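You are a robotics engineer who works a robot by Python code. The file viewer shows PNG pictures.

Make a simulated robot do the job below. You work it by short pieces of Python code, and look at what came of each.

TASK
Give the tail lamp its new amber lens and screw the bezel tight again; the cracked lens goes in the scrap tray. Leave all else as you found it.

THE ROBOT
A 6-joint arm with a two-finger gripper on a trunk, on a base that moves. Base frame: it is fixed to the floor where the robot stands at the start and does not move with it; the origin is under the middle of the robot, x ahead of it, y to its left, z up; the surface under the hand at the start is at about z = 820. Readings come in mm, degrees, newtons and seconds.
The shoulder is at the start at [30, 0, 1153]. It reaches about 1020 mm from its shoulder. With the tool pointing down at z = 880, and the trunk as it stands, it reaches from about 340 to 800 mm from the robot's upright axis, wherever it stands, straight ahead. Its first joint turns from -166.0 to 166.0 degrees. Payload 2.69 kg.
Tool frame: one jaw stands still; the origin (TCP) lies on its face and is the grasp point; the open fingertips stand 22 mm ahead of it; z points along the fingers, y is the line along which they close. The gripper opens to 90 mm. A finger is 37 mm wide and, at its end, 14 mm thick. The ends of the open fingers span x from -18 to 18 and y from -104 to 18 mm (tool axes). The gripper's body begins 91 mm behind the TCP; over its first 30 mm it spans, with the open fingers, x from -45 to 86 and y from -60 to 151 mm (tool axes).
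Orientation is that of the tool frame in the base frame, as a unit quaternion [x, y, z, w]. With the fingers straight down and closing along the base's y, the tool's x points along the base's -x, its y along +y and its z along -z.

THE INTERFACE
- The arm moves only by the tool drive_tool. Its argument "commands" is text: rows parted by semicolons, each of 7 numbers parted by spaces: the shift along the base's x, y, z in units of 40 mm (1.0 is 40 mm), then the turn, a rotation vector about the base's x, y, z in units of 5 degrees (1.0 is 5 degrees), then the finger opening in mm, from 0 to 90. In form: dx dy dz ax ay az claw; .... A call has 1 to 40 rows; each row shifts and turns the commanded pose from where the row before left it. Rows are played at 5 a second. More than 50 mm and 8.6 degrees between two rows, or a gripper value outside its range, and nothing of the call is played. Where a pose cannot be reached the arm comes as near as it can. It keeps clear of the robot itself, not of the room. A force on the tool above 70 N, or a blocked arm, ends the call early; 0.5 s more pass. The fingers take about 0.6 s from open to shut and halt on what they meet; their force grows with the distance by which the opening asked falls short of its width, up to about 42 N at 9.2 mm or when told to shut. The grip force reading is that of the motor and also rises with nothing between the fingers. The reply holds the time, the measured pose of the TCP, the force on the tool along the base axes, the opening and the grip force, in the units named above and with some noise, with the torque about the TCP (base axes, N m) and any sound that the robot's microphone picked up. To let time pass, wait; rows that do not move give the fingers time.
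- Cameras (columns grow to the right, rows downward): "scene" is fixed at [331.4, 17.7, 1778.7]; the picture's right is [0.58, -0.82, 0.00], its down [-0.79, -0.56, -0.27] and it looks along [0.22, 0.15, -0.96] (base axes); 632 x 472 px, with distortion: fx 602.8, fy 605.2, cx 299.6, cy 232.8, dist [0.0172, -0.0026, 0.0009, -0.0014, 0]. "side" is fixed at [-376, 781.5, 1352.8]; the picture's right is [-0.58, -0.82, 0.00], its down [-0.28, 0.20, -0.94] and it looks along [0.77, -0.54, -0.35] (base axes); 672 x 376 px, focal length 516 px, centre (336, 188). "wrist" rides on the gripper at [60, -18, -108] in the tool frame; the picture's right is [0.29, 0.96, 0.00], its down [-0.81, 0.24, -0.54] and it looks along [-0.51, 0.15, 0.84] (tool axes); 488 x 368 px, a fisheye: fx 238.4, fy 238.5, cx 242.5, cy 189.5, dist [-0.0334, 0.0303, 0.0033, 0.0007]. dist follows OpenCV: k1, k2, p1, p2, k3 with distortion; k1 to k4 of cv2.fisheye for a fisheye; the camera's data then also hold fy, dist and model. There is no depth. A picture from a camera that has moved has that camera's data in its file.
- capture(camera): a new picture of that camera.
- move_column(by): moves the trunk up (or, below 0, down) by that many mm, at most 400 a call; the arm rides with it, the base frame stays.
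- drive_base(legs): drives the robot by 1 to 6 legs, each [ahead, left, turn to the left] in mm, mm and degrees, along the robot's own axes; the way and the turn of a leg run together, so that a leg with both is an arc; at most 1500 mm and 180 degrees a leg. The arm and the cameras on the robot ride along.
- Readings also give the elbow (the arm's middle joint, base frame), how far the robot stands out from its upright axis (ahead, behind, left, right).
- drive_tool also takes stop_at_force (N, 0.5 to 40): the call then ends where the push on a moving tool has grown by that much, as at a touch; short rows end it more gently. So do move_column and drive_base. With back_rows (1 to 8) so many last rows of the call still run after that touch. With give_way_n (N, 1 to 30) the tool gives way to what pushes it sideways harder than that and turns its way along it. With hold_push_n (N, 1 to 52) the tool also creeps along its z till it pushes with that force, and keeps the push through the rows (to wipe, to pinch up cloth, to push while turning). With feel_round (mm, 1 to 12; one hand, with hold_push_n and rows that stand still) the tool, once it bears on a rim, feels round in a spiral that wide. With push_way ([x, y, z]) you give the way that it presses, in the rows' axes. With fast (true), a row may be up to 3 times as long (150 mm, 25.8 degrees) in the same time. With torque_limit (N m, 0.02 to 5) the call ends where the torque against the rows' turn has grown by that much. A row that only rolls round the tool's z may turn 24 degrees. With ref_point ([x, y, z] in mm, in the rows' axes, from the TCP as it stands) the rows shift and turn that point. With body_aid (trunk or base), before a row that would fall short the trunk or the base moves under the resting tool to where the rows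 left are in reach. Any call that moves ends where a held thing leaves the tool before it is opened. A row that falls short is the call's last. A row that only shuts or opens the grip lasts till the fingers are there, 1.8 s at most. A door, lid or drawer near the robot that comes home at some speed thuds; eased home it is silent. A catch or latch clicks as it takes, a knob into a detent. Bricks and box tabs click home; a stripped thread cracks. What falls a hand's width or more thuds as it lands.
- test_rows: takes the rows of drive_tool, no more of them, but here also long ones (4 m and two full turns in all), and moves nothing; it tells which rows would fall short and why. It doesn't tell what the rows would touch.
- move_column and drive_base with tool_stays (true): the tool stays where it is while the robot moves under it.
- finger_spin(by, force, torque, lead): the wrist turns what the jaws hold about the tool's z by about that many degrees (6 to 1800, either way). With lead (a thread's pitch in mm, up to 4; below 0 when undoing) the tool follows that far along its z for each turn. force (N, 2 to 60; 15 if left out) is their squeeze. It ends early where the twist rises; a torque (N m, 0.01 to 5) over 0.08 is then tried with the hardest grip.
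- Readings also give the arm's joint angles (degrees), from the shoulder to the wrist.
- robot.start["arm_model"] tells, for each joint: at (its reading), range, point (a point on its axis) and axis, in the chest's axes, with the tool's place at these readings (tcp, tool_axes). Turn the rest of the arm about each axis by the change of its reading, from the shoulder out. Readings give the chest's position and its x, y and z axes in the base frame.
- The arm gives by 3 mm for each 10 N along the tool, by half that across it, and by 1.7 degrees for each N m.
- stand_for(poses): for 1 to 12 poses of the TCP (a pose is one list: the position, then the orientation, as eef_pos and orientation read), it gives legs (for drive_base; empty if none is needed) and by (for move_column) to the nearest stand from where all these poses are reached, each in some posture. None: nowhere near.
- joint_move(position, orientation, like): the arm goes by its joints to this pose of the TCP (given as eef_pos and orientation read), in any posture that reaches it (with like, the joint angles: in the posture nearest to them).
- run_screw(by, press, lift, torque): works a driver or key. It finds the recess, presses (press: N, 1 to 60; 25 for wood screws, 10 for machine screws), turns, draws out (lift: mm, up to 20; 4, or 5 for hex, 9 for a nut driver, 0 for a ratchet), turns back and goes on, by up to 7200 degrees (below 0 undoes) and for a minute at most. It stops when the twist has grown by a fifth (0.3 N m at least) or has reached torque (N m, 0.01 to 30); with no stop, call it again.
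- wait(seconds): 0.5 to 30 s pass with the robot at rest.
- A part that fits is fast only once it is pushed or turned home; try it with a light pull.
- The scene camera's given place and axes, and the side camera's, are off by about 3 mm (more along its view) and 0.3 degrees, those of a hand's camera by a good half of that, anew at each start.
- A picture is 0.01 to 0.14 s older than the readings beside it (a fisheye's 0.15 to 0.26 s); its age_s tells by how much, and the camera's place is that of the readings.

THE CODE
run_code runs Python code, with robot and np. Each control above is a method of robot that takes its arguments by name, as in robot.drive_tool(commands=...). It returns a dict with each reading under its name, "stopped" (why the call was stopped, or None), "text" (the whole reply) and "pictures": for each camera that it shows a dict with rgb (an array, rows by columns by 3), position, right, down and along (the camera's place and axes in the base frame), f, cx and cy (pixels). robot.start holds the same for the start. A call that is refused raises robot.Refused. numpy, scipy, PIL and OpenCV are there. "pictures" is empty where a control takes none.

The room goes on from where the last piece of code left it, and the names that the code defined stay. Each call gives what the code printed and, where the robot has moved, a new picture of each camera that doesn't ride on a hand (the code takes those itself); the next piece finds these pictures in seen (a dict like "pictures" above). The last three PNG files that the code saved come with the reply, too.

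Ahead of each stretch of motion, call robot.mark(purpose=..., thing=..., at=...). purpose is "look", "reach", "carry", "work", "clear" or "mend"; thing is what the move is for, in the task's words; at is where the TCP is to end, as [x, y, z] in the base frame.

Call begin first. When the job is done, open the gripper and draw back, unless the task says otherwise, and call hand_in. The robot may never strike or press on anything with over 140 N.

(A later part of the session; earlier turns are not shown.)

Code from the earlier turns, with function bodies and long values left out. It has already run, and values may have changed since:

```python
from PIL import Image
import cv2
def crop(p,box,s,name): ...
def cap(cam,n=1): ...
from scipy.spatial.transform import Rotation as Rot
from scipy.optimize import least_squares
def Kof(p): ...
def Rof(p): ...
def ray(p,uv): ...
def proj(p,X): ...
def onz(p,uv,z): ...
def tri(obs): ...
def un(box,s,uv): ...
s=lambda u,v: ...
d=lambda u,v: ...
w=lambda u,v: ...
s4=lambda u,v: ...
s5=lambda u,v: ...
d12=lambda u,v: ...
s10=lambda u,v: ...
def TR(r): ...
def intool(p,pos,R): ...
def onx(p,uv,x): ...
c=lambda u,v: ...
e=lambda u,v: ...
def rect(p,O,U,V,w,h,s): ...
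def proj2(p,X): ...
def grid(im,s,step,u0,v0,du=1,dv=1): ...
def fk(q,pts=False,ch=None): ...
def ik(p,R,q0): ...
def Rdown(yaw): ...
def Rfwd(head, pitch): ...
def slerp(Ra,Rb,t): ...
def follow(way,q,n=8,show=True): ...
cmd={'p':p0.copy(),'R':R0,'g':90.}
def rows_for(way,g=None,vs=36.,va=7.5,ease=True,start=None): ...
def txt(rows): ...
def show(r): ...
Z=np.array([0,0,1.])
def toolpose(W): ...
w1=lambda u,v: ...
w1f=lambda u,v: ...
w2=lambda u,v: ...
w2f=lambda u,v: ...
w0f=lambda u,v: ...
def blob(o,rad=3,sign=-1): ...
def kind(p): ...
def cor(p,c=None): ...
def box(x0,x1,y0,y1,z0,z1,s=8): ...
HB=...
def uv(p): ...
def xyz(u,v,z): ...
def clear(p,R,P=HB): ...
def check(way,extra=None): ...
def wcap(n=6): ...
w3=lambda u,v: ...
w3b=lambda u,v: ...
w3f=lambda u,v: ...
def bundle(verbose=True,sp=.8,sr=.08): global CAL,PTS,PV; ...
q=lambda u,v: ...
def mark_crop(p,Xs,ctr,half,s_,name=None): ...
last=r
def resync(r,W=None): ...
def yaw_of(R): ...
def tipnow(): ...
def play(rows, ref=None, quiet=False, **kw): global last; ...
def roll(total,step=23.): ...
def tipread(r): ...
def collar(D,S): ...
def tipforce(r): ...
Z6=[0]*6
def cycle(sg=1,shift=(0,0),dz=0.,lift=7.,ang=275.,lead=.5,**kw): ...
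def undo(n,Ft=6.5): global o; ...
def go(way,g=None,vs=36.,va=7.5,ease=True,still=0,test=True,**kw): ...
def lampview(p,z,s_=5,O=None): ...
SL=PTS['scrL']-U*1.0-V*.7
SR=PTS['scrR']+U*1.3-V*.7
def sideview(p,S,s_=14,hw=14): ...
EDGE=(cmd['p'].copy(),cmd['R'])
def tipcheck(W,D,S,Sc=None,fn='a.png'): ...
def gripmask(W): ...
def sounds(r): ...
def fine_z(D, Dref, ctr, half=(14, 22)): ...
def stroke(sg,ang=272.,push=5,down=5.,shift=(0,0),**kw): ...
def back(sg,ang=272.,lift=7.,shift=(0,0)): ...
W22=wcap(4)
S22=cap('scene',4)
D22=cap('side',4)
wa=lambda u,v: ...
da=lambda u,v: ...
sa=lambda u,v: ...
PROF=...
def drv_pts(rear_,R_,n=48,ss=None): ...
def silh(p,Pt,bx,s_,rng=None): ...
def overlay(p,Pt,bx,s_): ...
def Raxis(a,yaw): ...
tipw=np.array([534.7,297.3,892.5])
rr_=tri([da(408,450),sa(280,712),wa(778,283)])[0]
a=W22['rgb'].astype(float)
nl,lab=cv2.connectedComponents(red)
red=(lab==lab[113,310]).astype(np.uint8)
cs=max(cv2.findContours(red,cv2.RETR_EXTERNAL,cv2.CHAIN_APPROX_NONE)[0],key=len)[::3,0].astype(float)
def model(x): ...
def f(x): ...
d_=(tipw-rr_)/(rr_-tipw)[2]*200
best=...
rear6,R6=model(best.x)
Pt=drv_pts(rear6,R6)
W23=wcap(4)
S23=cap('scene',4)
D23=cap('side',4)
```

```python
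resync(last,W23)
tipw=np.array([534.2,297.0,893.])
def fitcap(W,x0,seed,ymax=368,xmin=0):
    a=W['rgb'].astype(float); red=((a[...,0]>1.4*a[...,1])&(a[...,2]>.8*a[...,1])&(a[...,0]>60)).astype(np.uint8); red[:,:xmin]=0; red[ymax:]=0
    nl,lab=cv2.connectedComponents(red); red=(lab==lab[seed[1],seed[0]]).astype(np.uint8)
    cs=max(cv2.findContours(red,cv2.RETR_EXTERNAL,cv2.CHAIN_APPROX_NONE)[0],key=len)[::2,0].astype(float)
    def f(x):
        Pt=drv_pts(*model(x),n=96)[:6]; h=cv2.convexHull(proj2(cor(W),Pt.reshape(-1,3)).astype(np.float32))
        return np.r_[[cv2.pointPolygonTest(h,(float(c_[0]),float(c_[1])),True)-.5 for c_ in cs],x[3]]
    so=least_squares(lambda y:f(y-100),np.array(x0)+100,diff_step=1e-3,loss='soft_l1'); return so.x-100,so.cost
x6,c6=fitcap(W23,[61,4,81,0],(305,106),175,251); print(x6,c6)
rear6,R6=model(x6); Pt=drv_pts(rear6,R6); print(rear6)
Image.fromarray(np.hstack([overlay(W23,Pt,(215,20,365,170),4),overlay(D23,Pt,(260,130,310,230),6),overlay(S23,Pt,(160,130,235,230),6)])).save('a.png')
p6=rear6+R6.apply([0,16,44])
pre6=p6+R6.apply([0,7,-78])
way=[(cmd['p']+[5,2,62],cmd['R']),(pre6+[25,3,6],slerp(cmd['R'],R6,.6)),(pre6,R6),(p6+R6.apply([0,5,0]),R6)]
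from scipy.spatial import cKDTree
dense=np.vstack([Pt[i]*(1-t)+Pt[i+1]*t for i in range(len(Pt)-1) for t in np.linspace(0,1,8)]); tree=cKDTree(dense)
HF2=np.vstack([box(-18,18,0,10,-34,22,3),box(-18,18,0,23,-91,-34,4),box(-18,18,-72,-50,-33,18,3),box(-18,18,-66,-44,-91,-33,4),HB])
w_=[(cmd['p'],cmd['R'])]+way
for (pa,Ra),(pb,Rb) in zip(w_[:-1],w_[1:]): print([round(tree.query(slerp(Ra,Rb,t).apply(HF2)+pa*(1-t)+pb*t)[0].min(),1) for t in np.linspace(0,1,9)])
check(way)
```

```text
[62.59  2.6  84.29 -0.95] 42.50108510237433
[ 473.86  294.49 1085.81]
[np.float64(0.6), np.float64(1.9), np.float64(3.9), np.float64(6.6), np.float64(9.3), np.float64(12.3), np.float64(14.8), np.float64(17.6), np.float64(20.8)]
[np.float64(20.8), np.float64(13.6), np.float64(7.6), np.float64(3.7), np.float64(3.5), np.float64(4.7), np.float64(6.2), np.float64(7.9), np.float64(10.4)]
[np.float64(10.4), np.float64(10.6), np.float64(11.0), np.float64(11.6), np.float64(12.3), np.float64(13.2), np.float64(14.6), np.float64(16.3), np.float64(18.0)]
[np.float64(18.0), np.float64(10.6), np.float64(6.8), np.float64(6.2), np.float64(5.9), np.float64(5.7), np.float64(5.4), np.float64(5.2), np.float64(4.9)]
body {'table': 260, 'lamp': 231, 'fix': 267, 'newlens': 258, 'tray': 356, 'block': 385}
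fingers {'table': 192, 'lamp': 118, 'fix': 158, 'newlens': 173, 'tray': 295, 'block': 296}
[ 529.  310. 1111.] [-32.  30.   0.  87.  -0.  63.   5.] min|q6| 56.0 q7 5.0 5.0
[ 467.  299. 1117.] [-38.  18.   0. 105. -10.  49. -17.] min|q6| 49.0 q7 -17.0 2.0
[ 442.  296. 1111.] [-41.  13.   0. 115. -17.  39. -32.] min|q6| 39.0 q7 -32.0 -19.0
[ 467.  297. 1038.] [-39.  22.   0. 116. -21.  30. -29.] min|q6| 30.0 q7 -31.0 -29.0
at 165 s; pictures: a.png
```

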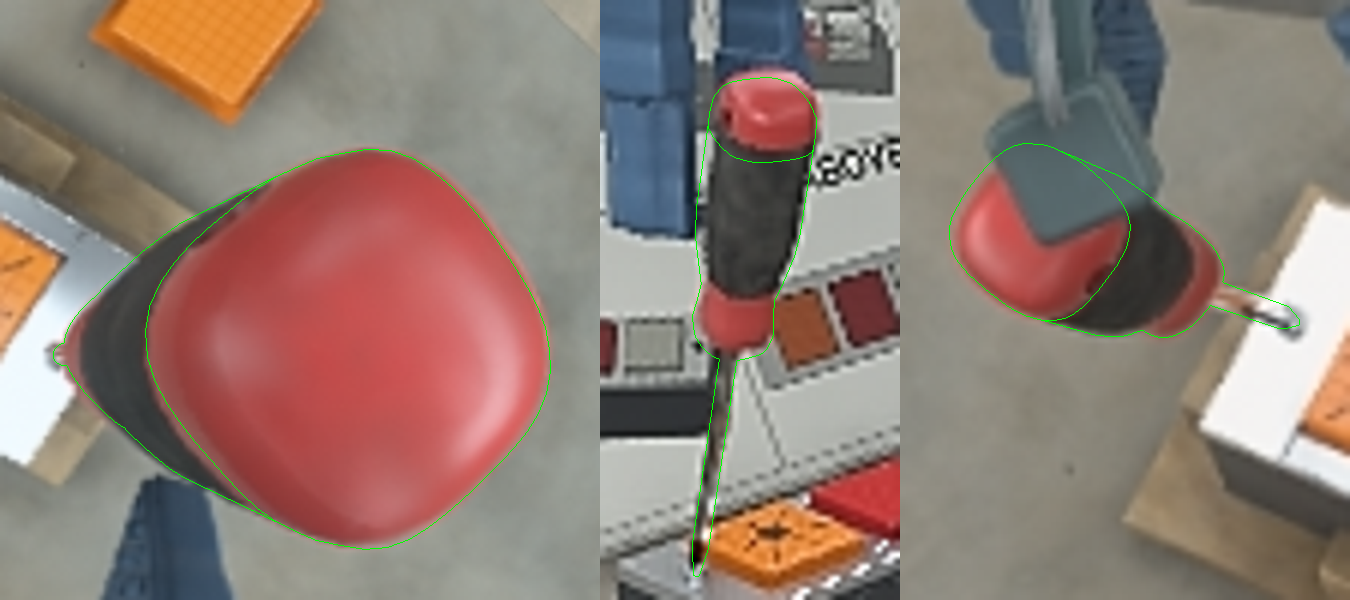

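```python
way=[(cmd['p']+[7,4,8],cmd['R']),(cmd['p']+[4,3,72],cmd['R']),(pre6+[25,3,14],slerp(cmd['R'],R6,.6)),(pre6,R6)]
robot.mark(purpose='mend',thing='screwdriver standing in the screw',at=p6.tolist())
r=go(way,vs=25,still=3)
W24=wcap(4); S24=cap('scene',4); D24=cap('side',4)
Image.fromarray(np.hstack([overlay(W24,Pt,(140,60,290,210),4),overlay(D24,Pt,(260,110,320,230),5),overlay(S24,Pt,(160,130,235,230),6)])).save('a.png')
```

```text
t 168.4 pos [ 443.2  294.7 1112.1] dp [ 1.33 -1.71  0.65] dR [-0.1   0.09 -0.12] F [-0.5, 0.7, -0.5] T [-0.01, 0.03, -0.02] g 56.0 0.1 stop None
    mean force: [0.24, 0.18, -0.02] | joint angles: [-40.6, 12.8, 0.0, 115.2, -16.9, 39.5, -31.7] | joints allow a turn about the tool's z of: [200.0, -140.0]
tcp(cam) [ 442.93  294.99 1112.8 ] -cmd [ 1.07 -1.41  1.35] [-0.06  0.19 -0.13]
at 168 s; pictures: scene, side, a.png
```

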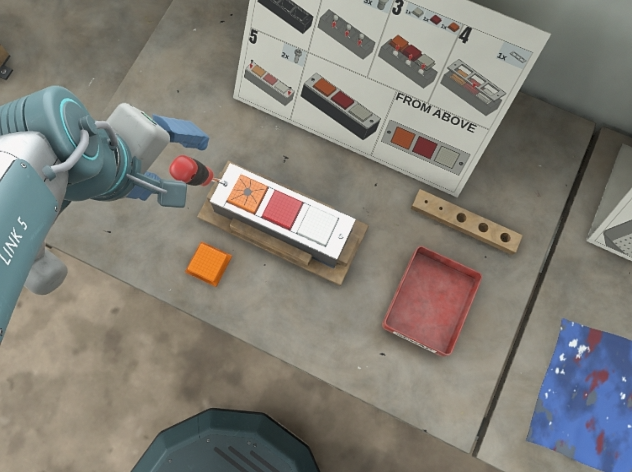

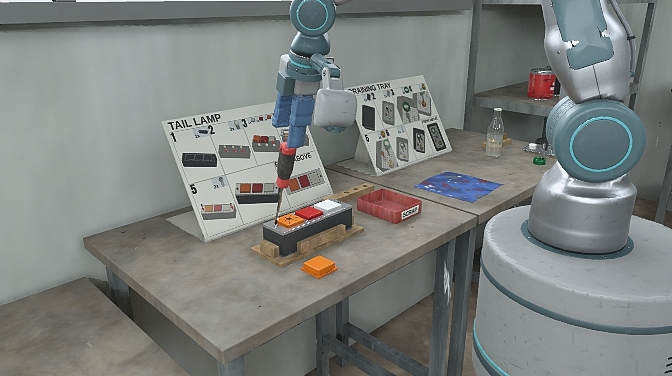

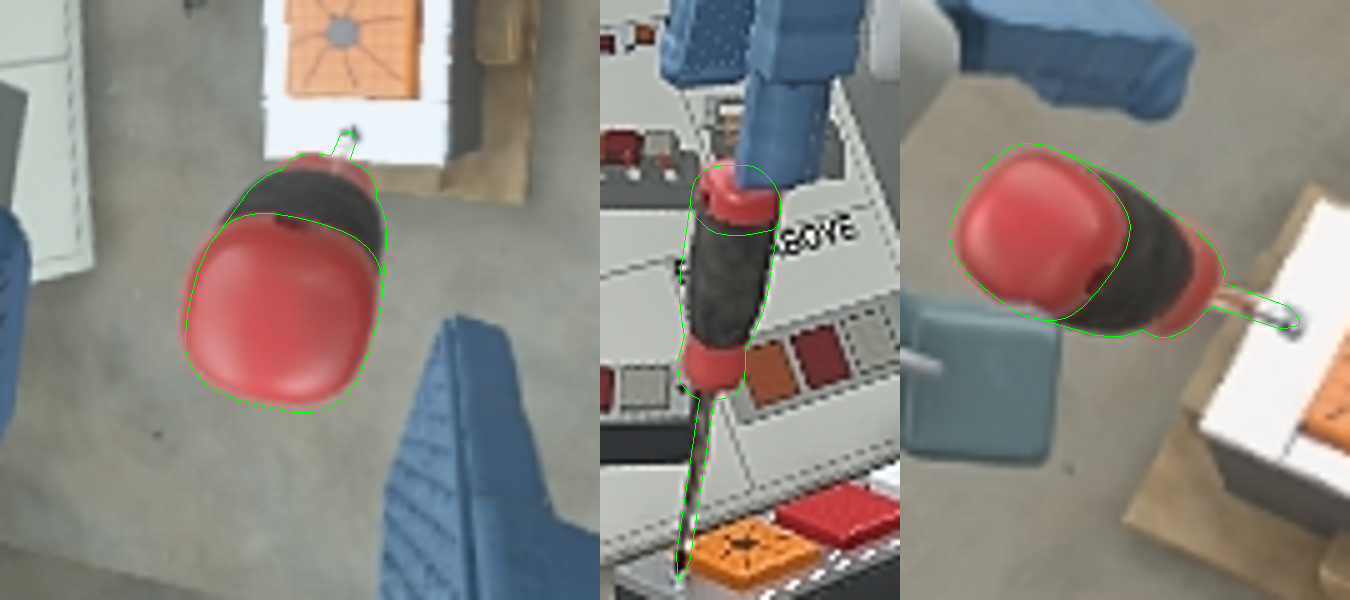

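```python
resync(last,W24)
p6=rear6+R6.apply([2.3,15.3,44])
r=go([(p6+R6.apply([0,5,0]),R6)],vs=18)
r=go([(p6,R6)],vs=2.5,ease=False,still=1)
r=go([(p6,R6)],g=0,still=3)
W25=wcap(6); S25=cap('scene',4); D25=cap('side',4)
crop(W25,(130,80,290,270),6,'a.png'); print(gripmask(W25))
```

```text
t 170.1 pos [ 466.7  295.4 1036.5] dp [-0.81  0.59 -1.22] dR [-0.09  0.25 -0.12] F [0.7, 0.2, 0.2] T [-0.05, 0.03, -0.02] g 56.0 0.1 stop None
    joint angles: [-38.7, 21.4, 0.0, 116.3, -20.8, 29.9, -28.5] | joints allow a turn about the tool's z of: [200.0, -140.0]
t 170.9 pos [ 472.8  294.2 1039.1] dp [ 0.54 -0.1  -0.1 ] dR [-0.09  0.25 -0.12] F [-0.2, 0.1, -0.7] T [0.01, 0.04, 0.01] g 56.0 0.0 stop None
    joint angles: [-38.2, 21.6, 0.0, 115.6, -20.3, 30.2, -29.5] | joints allow a turn about the tool's z of: [200.0, -140.0]
t 172.3 pos [ 472.5  294.1 1039.2] dp [ 0.24 -0.2   0.  ] dR [ 0.14 -0.17 -0.17] F [0.9, -1.3, 0.7] T [-0.05, -0.1, -0.03] g 30.4 41.4 stop None
    mean force: [0.7, -0.11, 0.82] | joint angles: [-38.3, 21.4, 0.0, 115.9, -21.1, 29.7, -28.6] | joints allow a turn about the tool's z of: [200.0, -140.0]
tcp(cam) [ 472.95  294.27 1039.97] -cmd [ 0.69 -0.03  0.77] [ 0.05 -0.21 -0.2 ]
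[ 23. 102.  55. 133.]
at 172 s; pictures: scene, side, a.png
```

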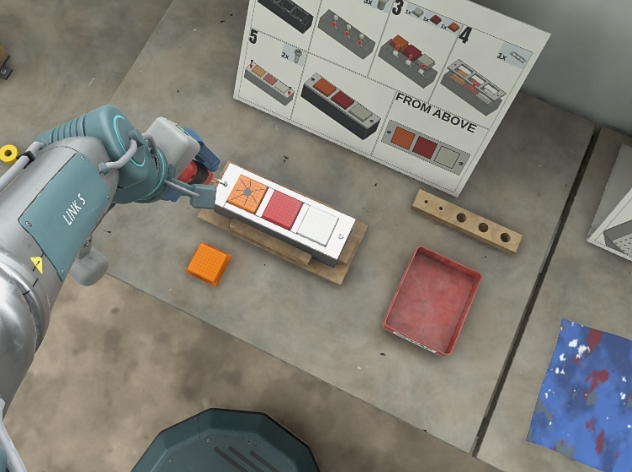

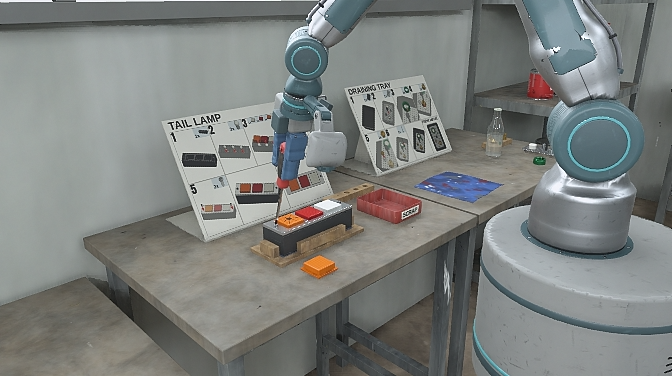

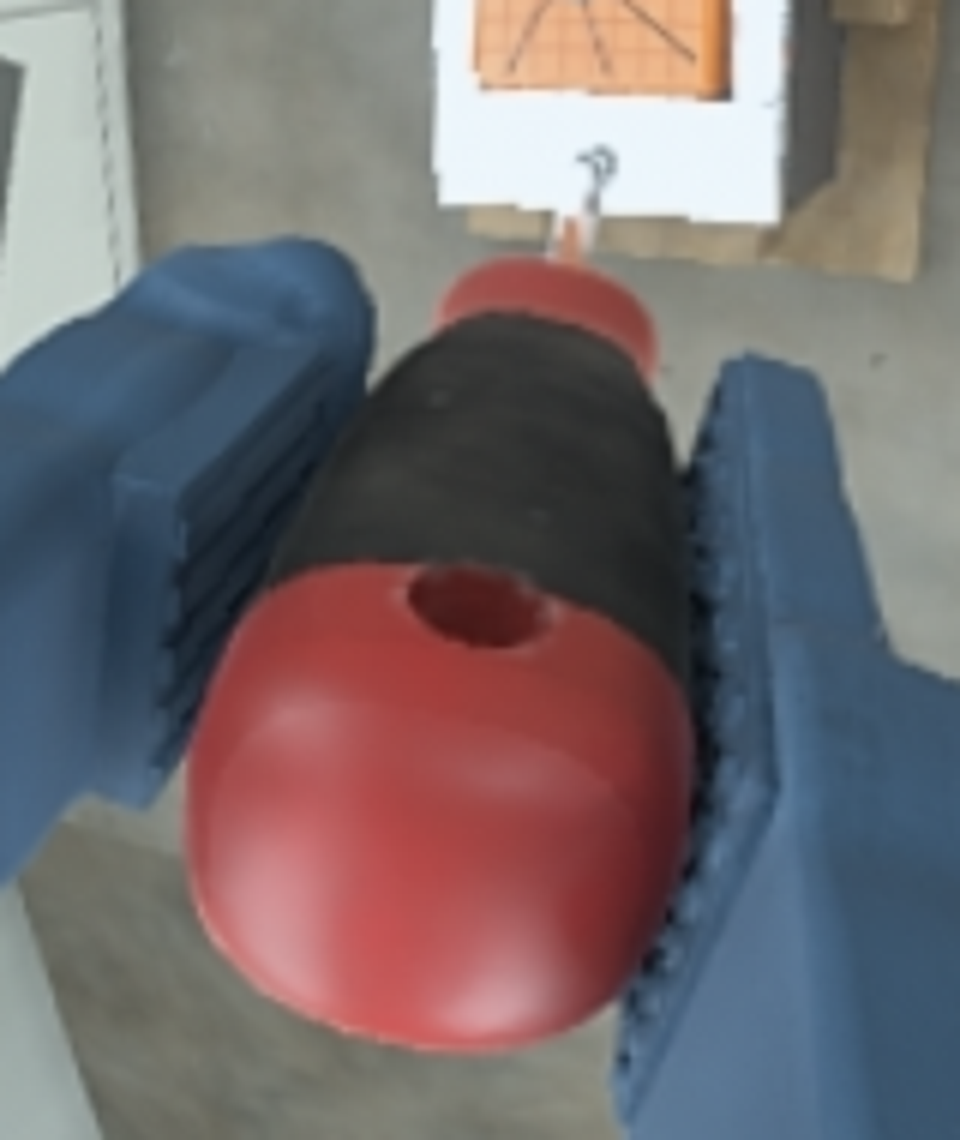

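```python
WT=intool(cor(W25),W25['tcp'],W25['R'])
TIP=onz(WT,un((130,80),6,(597,163)),158.5); print(TIP,tipnow())
dR=np.degrees((Rdown(84)*cmd['R'].inv()).as_rotvec())
r=play([np.r_[0,0,0,dR/6]]*6+[Z6]*2); print(tipforce(r),tipread(r))
robot.mark(purpose='work',thing='left bezel screw',at=cmd['p'].tolist())
r=play([Z6]*2+[[0,0,0,0,0,4]]*22+[Z6]*2,hold_push_n=3,torque_limit=.2); print(tipforce(r),tipread(r),yaw_of(TR(r)[1]))
W26=wcap(4); print(gripmask(W26))
tipcheck(W26,cap('side',4),np.r_[SL[:2],894],cap('scene',4))
```

```text
[ -2.16 -14.09 158.5 ] [533.17 296.99 892.2 ]
t 174.2 pos [ 518.   295.9 1050.1] dp [-0.93 -0.41 -0.6 ] dR [-0.17 -0.15  0.09] F [1.0, -0.2, -0.1] T [-0.05, -0.12, 0.03] g 30.4 42.2 stop None
    mean force: [1.25, -0.04, 0.33] | joint angles: [-31.4, 30.8, 0.0, 95.6, -0.3, 53.2, -52.5] | joints allow a turn about the tool's z of: [220.0, -120.0]
[ 0.73 -0.32  1.43] [533.09 296.01 892.15]
t 179.6 pos [ 532.7  282.4 1049.3] dp [-0.65 -0.34 -1.4 ] dR [ 0.23 -0.02  0.32] F [0.5, 0.6, 1.5] T [0.04, -0.07, -0.03] g 30.1 42.7 stop None
    mean force: [0.69, -0.22, 3.56] | joint angles: [-29.3, 31.7, 0.0, 94.2, 0.1, 53.9, -143.0] | joints allow a turn about the tool's z of: [310.0, -30.0]
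[ 0.45 -0.07  4.66] [532.65 297.28 892.09] 172.31847523839875
tcp(cam) [ 533.09  282.85 1051.8 ] -cmd [-0.27  0.11  1.1 ] [0.06 0.01 0.18]
[ 22. 101.  56. 133.]
tip by cam [532.82 297.27 893.32] cmd [533.17 296.99 892.2 ]
box (np.int64(214), np.int64(90), np.int64(244), np.int64(120)) 16
box (np.int64(260), np.int64(205), np.int64(290), np.int64(235)) 16
box (np.int64(210), np.int64(165), np.int64(240), np.int64(195)) 16
at 180 s; pictures: scene, side, a.png
```

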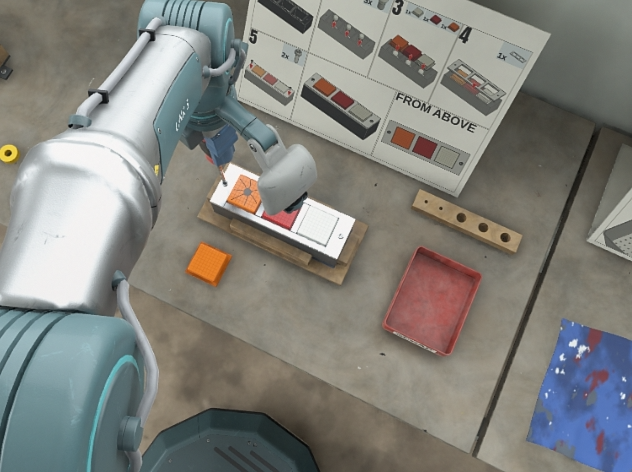

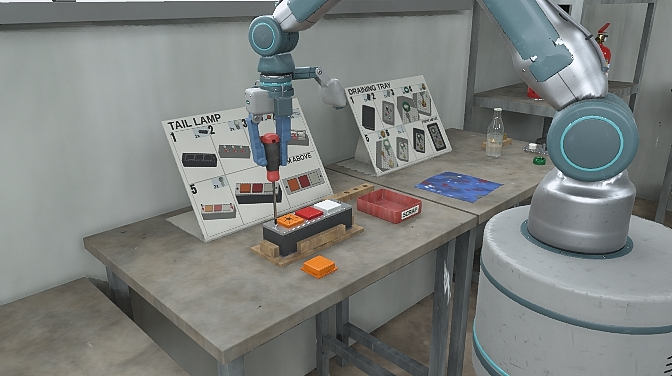

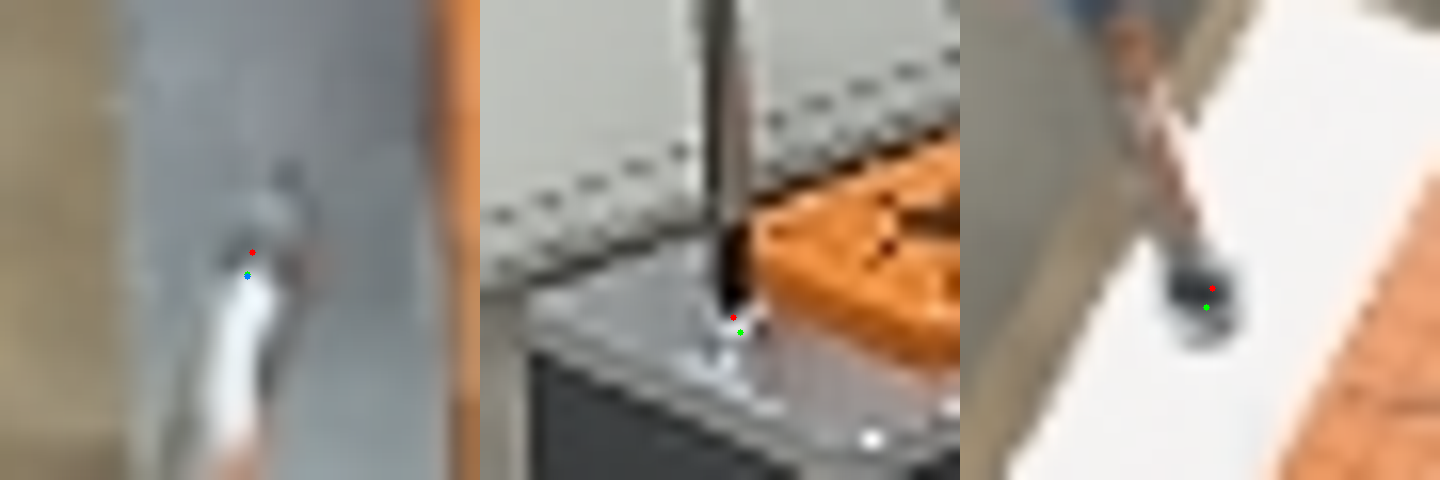

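```python
STK=[(tipread(last),W26,cap('side',6),last)]
r=back(1,shift=(.4,0)); print(tipread(r),gripmask(cap('wrist',1)),sounds(r))
r,dz=stroke(1,push=3,down=5.5,torque_limit=.15)
tipcheck(STK[-1][1],STK[-1][2],np.r_[SL[:2],894],cap('scene',4))
```

```text
[533.25 296.38 898.22] [ 22. 101.  56. 153.] []
t 191.9 tip [533.59 298.49 892.33] F [0.57 0.4  2.94] Tz 0.02 rise -0.15 grip [ 21. 101.  56. 133.] 30.1 []
tip by cam [533.03 298.46 892.24] cmd [533.57 296.99 892.33]
box (np.int64(215), np.int64(91), np.int64(245), np.int64(121)) 16
box (np.int64(260), np.int64(205), np.int64(290), np.int64(235)) 16
box (np.int64(210), np.int64(165), np.int64(240), np.int64(195)) 16
at 192 s; pictures: scene, side, a.png
```

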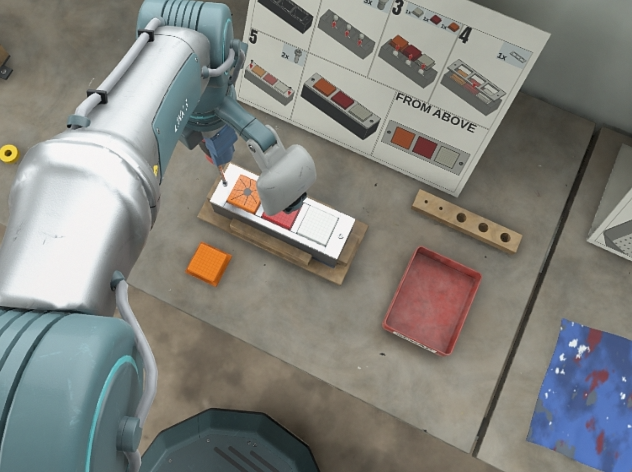

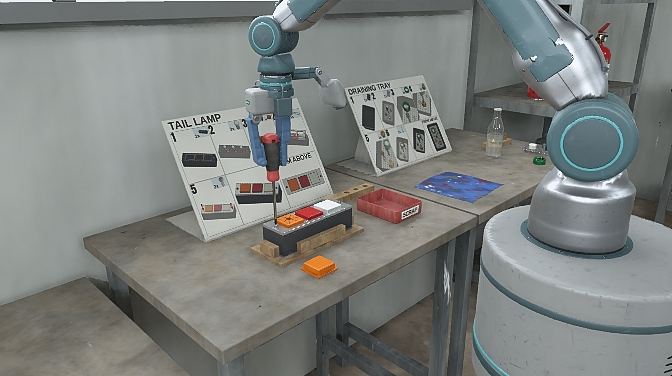

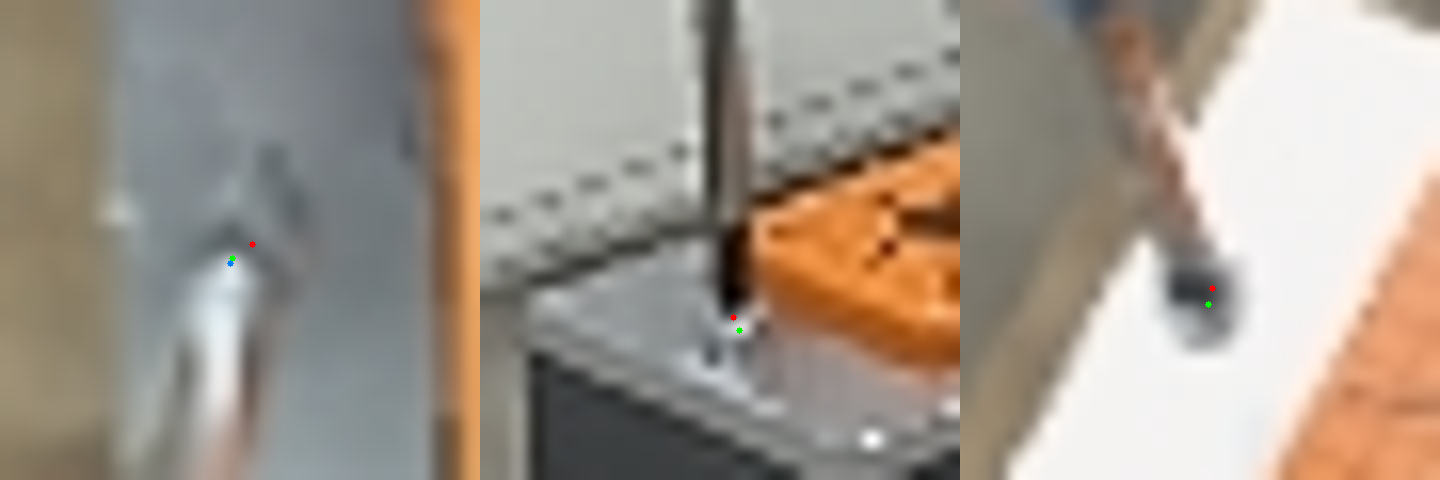

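```python
Rs=Rdown(-108)
cmd['p'][2]-=.9
ps=np.r_[SR[:2],899.5]-Rs.apply(TIP)
way=[(cmd['p']+Z*24,cmd['R']),((cmd['p']+ps)/2+Z*28,Rdown(32)),(ps+Z*16,Rs),(ps,Rs)]
robot.mark(purpose='carry',thing='screwdriver to the right bezel screw',at=ps.tolist())
r=go(way[:1],vs=10)
r=go(way[1:],va=17,vs=20,still=3,fast=True)
W27=wcap(8); S27=cap('scene',6); D27=cap('side',8)
tipcheck(W27,D27,np.r_[SR[:2],891.5],S27)
mark_crop(D27,[np.r_[SL[:2],894]],SL,15,24,'b.png')
```

```text
t 193.1 pos [ 532.   282.7 1073. ] dp [-1.75 -0.04 -0.93] dR [-0.01 -0.11  0.09] F [-0.1, -1.3, -0.6] T [-0.04, -0.03, -0.02] g 30.1 42.0 stop None
    joint angles: [-29.5, 30.0, 0.0, 93.1, -0.1, 56.7, -142.5] | joints allow a turn about the tool's z of: [310.0, -30.0]
t 197.6 pos [ 584.2   99.6 1056.4] dp [ 1.11 -1.45 -1.6 ] dR [-0.07  0.09  0.34] F [-0.6, 0.3, -1.1] T [-0.01, -0.03, 0.03] g 30.1 42.1 stop None
    mean force: [0.02, 0.21, -1.22] | joint angles: [-10.3, 29.5, 0.0, 96.8, -0.1, 53.7, 118.0] | joints allow a turn about the tool's z of: [50.0, -290.0]
tcp(cam) [ 584.77   99.79 1057.46] -cmd [ 1.68 -1.26 -0.54] [-0.15  0.06  0.28]
tip by cam [570.53 101.62 898.97] cmd [569.02 103.35 899.5 ]
box (np.int64(213), np.int64(89), np.int64(243), np.int64(119)) 16
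box (np.int64(323), np.int64(182), np.int64(353), np.int64(212)) 16
box (np.int64(326), np.int64(219), np.int64(356), np.int64(249)) 16
box (np.int64(260), np.int64(211), np.int64(290), np.int64(241)) 24
at 198 s; pictures: scene, side, a.png, b.png
```

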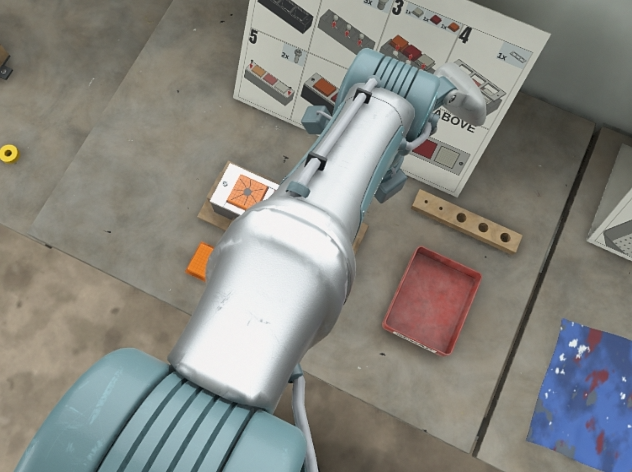

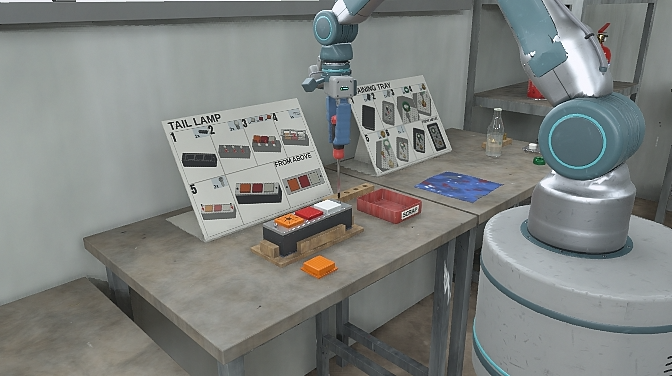

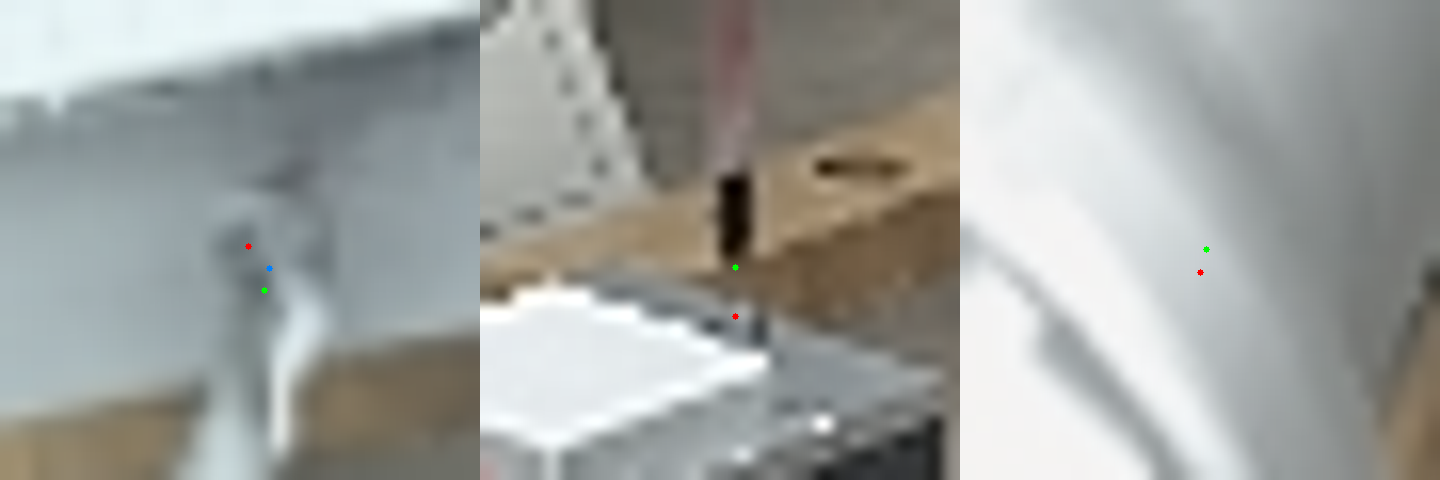

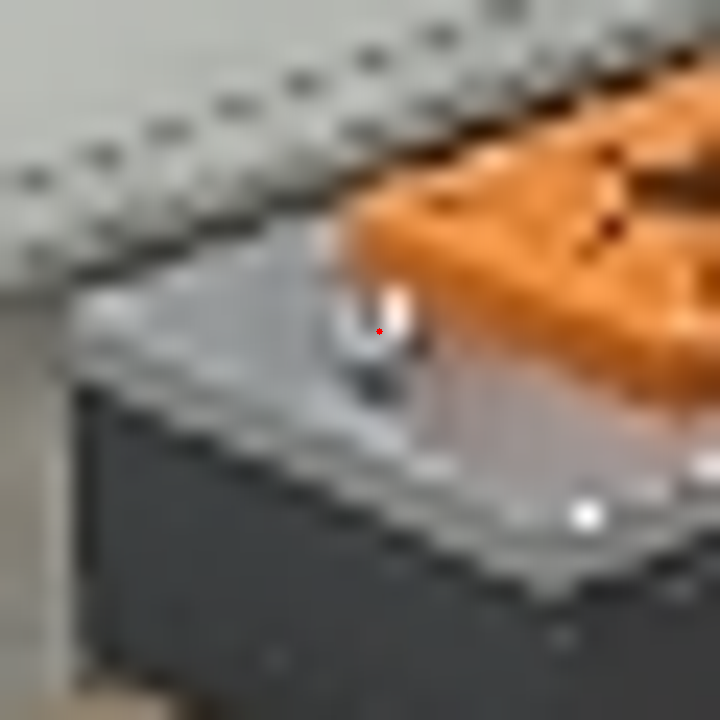

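```python
robot.mark(purpose='work',thing='right bezel screw',at=(ps-Z*10).tolist())
r=play([[-.5,1.1,-4,0,0,0],[0,0,-2.5,0,0,0]],quiet=True); print(tipread(r),tipforce(r))
r=play([Z6]*2+[[0,0,0,0,0,4]]*30,hold_push_n=9,torque_limit=.2); print(tipforce(r),tipread(r),yaw_of(TR(r)[1]))
W28=wcap(4); print(gripmask(W28)); D28=cap('side',4)
tipcheck(W28,D28,np.r_[SR[:2],891.5])
```

```text
[568.37 104.28 891.21] [-0.01 -0.05  0.3 ]
t 205.3 pos [ 564.2  118.5 1045.7] dp [ 0.72  0.72 -5.8 ] dR [-0.56 -0.17  0.06] F [0.2, -1.3, 7.4] T [-0.3, -0.09, -0.01] g 30.1 41.6 stop None
    joint angles: [-12.7, 28.3, 0.0, 100.7, -0.8, 50.7, 1.2] | joints allow a turn about the tool's z of: [170.0, -170.0]
[ 0.33 -1.27  8.5 ] [569.63 103.71 889.01] 12.059744348664667
tcp(cam) [ 563.34  118.76 1048.98] -cmd [-0.14  0.98 -2.52] [-0.6 -0.4  0.1]
[ 13. 101.  55. 132.]
tip by cam [569.51 103.79 890.66] cmd [568.52 104.45 893.  ]
box (np.int64(214), np.int64(91), np.int64(244), np.int64(121)) 16
box (np.int64(323), np.int64(182), np.int64(353), np.int64(212)) 16
at 205 s; pictures: scene, side, a.png
```

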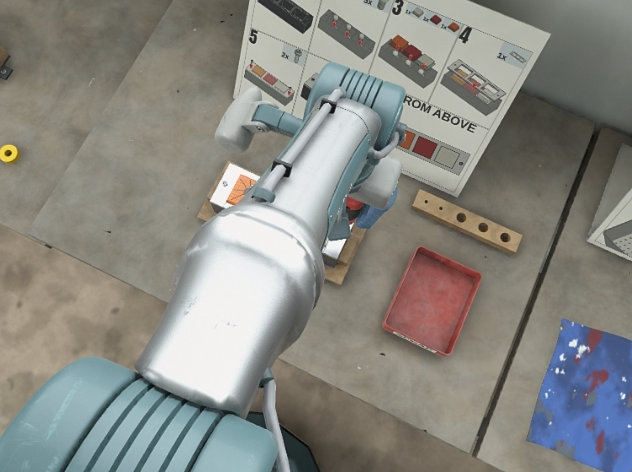

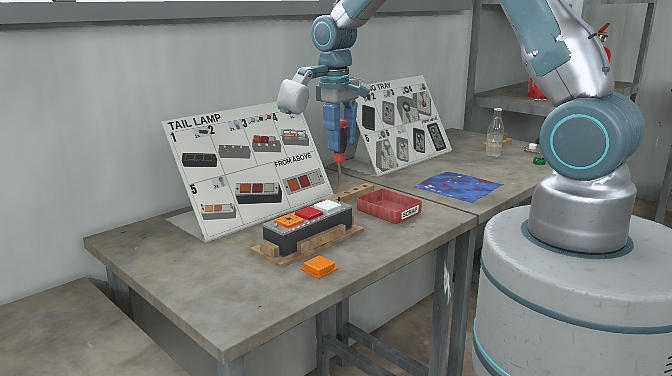

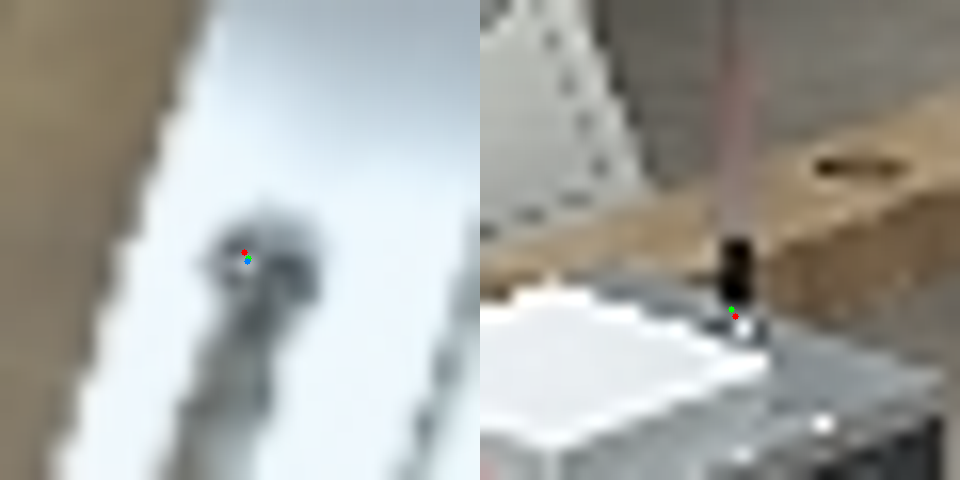

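```python
cmd['p'][2]=889.3+TIP[2]
STK=[]
r=play([[.3,-1.0,0,0,0,0]],quiet=True)
r,dz=stroke(1,ang=150,push=4,down=0,torque_limit=.2)
for i in range(2):
    if r['stopped']: break
    f_=tipforce(r)
    r=back(1,shift=np.clip(f_[:2]*.3,-.4,.4))
    r,dz=stroke(1,push=4,down=5.5,torque_limit=.2)
tipcheck(STK[-1][1],STK[-1][2],np.r_[SR[:2],892.5])
```

```text
t 210.2 tip [569.5  105.07 889.73] F [0.84 1.55 4.25] Tz -0.01 rise -0.0 grip [ 21. 102.  55. 133.] 30.1 []
t 222.3 tip [568.41 105.62 889.68] F [0.02 1.49 4.16] Tz 0.02 rise 0.61 grip [ 21. 102.  55. 133.] 30.1 []
t 234.2 tip [567.88 105.85 889.98] F [-0.1   1.54  3.62] Tz 0.04 rise 0.74 grip [ 21. 102.  55. 133.] 30.1 []
tip by cam [567.57 106.2  890.1 ] cmd [569.08 104.25 889.98]
box (np.int64(216), np.int64(91), np.int64(246), np.int64(121)) 16
box (np.int64(323), np.int64(182), np.int64(353), np.int64(212)) 16
at 234 s; pictures: scene, side, a.png
```

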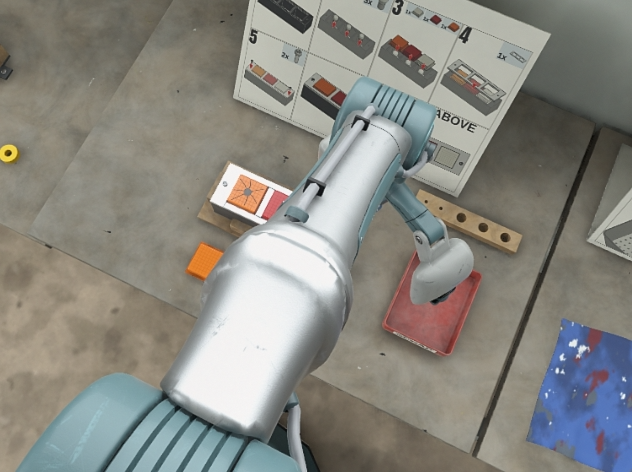

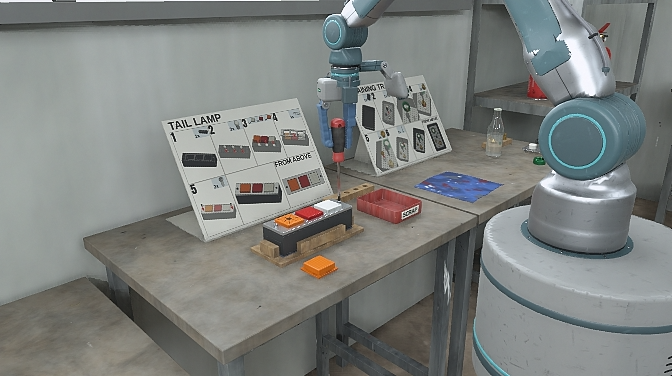

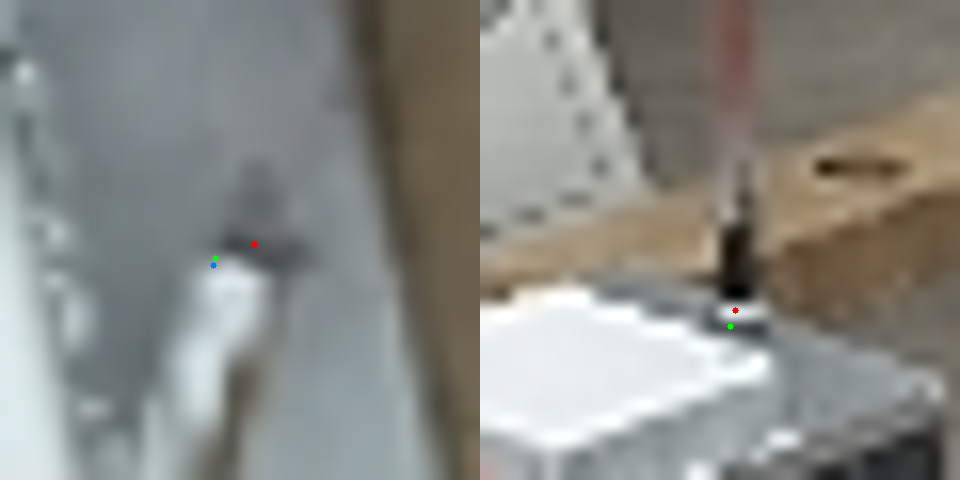

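```python
TIP=np.array([-2.16,-13.0,158.5])
sh=np.array([0,1.1])
for i in range(3):
    r=back(1,shift=sh)
    r,dz=stroke(1,push=3.5,down=5.5,torque_limit=.15)
    if r['stopped']: break
    sh=np.clip(tipforce(r)[:2]*.3,-.4,.4)
tipcheck(STK[-1][1],STK[-1][2],np.r_[SR[:2],893.5])
```

```text
t 246.6 tip [568.26 105.71 890.92] F [-0.66  0.24  3.58] Tz -0.01 rise 1.45 grip [ 21. 101.  56. 133.] 30.1 []
t 258.7 tip [567.85 105.66 891.71] F [-0.72  1.04  3.06] Tz -0.01 rise 1.63 grip [ 21. 101.  55. 133.] 30.1 []
t 270.6 tip [568.24 106.   891.45] F [-0.04  1.01  4.18] Tz 0.02 rise 2.19 grip [ 21. 101.  55. 133.] 30.1 []
tip by cam [567.69 106.07 892.4 ] cmd [568.33 104.69 891.45]
box (np.int64(217), np.int64(91), np.int64(247), np.int64(121)) 16
box (np.int64(323), np.int64(182), np.int64(353), np.int64(212)) 16
at 271 s; pictures: scene, side, a.png
```

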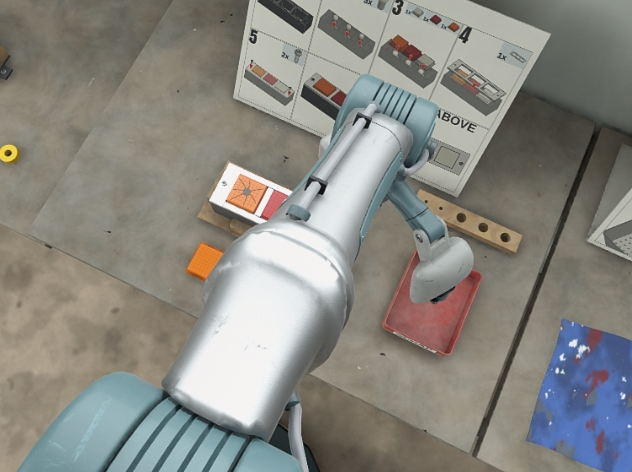

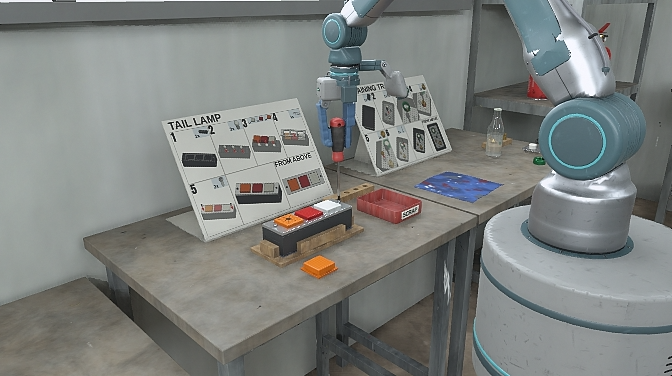

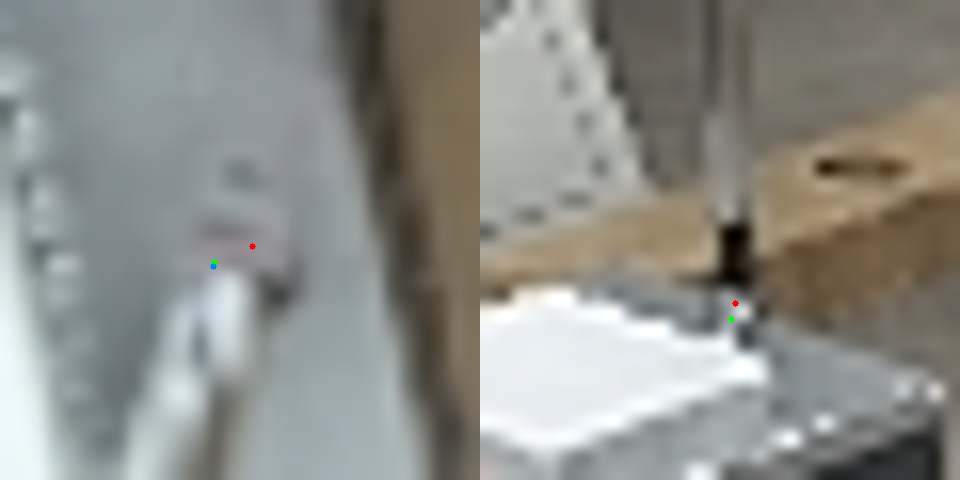

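```python
for i in range(2):
    r=back(1,shift=sh)
    r,dz=stroke(1,push=3,down=5.5,torque_limit=.12)
    if r['stopped']: break
    sh=np.clip(tipforce(r)[:2]*.3,-.4,.4)
tipcheck(STK[-1][1],STK[-1][2],np.r_[SR[:2],894])
```

```text
t 283.1 tip [567.55 105.92 892.01] F [0.29 0.89 3.34] Tz -0.01 rise 2.17 grip [ 21. 101.  55. 133.] 30.1 []
STOP stopped in row 11: the torque grew by the amount asked; the commanded pose is now the measured one
t 290.6 tip [566.05 104.03 892.34] F [-0.6   0.11  1.7 ] Tz 0.02 rise 0.41 grip [ 19. 101.  52. 131.] 30.1 ['stopped in row 11: the torque grew by the amount asked; the commanded pose is now the measured one']
tip by cam [565.51 104.12 892.78] cmd [566.05 104.03 892.45]
box (np.int64(216), np.int64(95), np.int64(246), np.int64(125)) 16
box (np.int64(323), np.int64(181), np.int64(353), np.int64(211)) 16
at 291 s; pictures: scene, side, a.png
```

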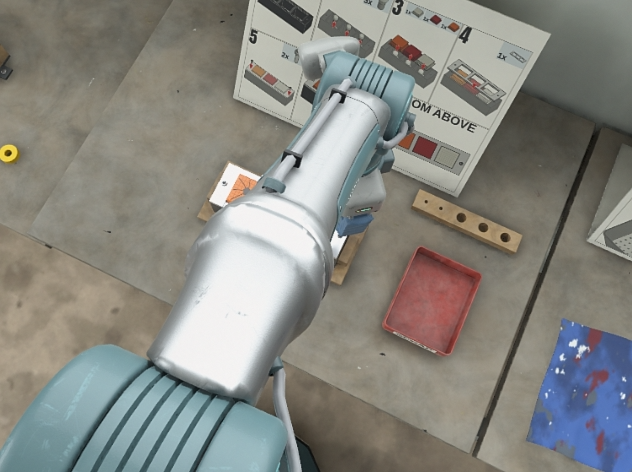

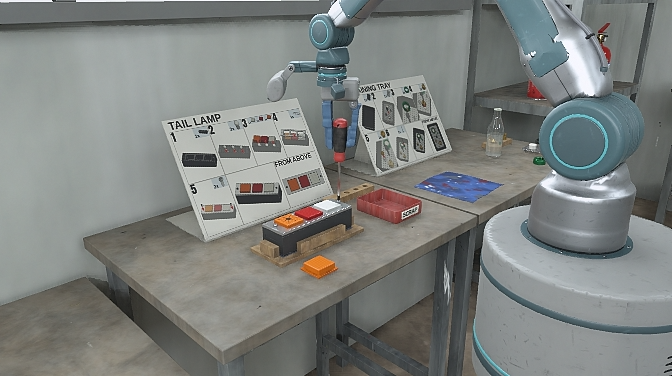

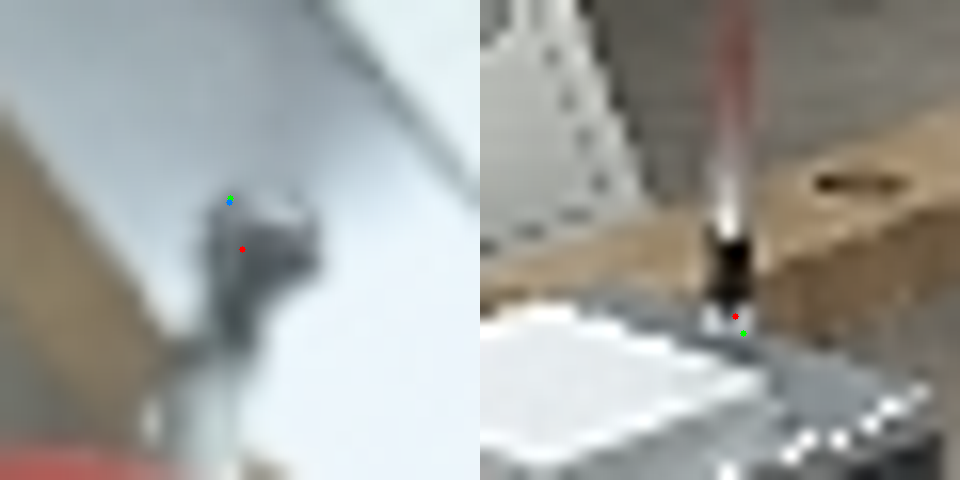

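```python
resync(last)
Wk=STK[-1][1]; WT=intool(cor(Wk),Wk['tcp'],Wk['R'])
TIP=onz(WT,un((216,95),16,(256,250)),158.5); print(TIP)
DRVP=np.array([[TIP[0],TIP[1],z_] for z_ in np.linspace(60,160,15)])
Rh=Rfwd(10,2); ph=EDGE[0].copy(); ph[2]=841
robot.mark(purpose='carry',thing='screwdriver to the bench edge',at=ph.tolist())
r=go([(cmd['p']+Z*10,cmd['R'])],vs=4,stop_at_force=6)
way=[(cmd['p']+Z*30,cmd['R']),([520,290,1105],Rdown(105)),([490,335,1095],Rfwd(-45,75)),([430,365,1035],Rfwd(0,45)),(ph+Z*60,Rfwd(10,6)),(ph+Z*6,Rh)]
check(way,DRVP)
if not r['stopped']:
    r=go(way,va=8.5,vs=30,still=1)
W29=wcap(3); crop(W29,(0,0,488,368),2.5,'a.png')
```

```text
[ -5.32 -10.26 158.5 ]
t 291.9 pos [ 572.3  114.9 1060.3] dp [-1.34 -1.4  -0.44] dR [ 0.29 -0.22  0.05] F [0.1, -0.6, -1.0] T [0.03, 0.0, 0.0] g 30.1 41.7 stop None
    joint angles: [-12.0, 28.1, 0.0, 98.5, -0.2, 53.1, 54.5] | joints allow a turn about the tool's z of: [110.0, -220.0]
body {'table': 23, 'lamp': 174, 'fix': 156, 'newlens': 71, 'tray': 274, 'block': 322}
fingers {'table': 7, 'lamp': 103, 'fix': 82, 'newlens': 106, 'tray': 194, 'block': 228}
held {'table': 15, 'lamp': 1, 'fix': 45, 'newlens': 126, 'tray': 119, 'block': 144}
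[ 574.  116. 1091.] [-12.  27.   0.  95.  -0.  58.  55.] min|q6| 55.0 q7 55.0 55.0
[ 520.  290. 1105.] [-31.  28.   0.  92.   0.  60. -74.] min|q6| 58.0 q7 -74.0 39.0
[ 490.  335. 1095.] [-42.  28.   0.  94. -18.  58. -83.] min|q6| 58.0 q7 -83.0 -76.0
[ 430.  365. 1035.] [-57.  25.   0. 124. -87.  37. -46.] min|q6| 36.0 q7 -82.0 -46.0
[395. 387. 901.] [ -69.   63.    0.  124. -122.   88.    6.] min|q6| 41.0 q7 -33.0 6.0
[395. 387. 847.] [ -69.   74.    0.  117. -121.   93.    9.] min|q6| 89.0 q7 7.0 9.0
t 299.8 pos [392.6 387.3 845.1] dp [-2.63  0.13 -1.9 ] dR [ 0.25 -0.11 -0.67] F [-0.5, -0.7, -0.4] T [-0.01, 0.05, -0.01] g 30.1 42.1 stop None
    joint angles: [-69.8, 73.5, 0.0, 117.4, -119.4, 93.4, 9.8] | joints allow a turn about the tool's z of: [160.0, -180.0]
tcp(cam) [392.74 385.28 846.37] -cmd [-2.48 -1.88 -0.63] [ 0.22  0.11 -0.6 ]
at 300 s; pictures: scene, side, a.png
```

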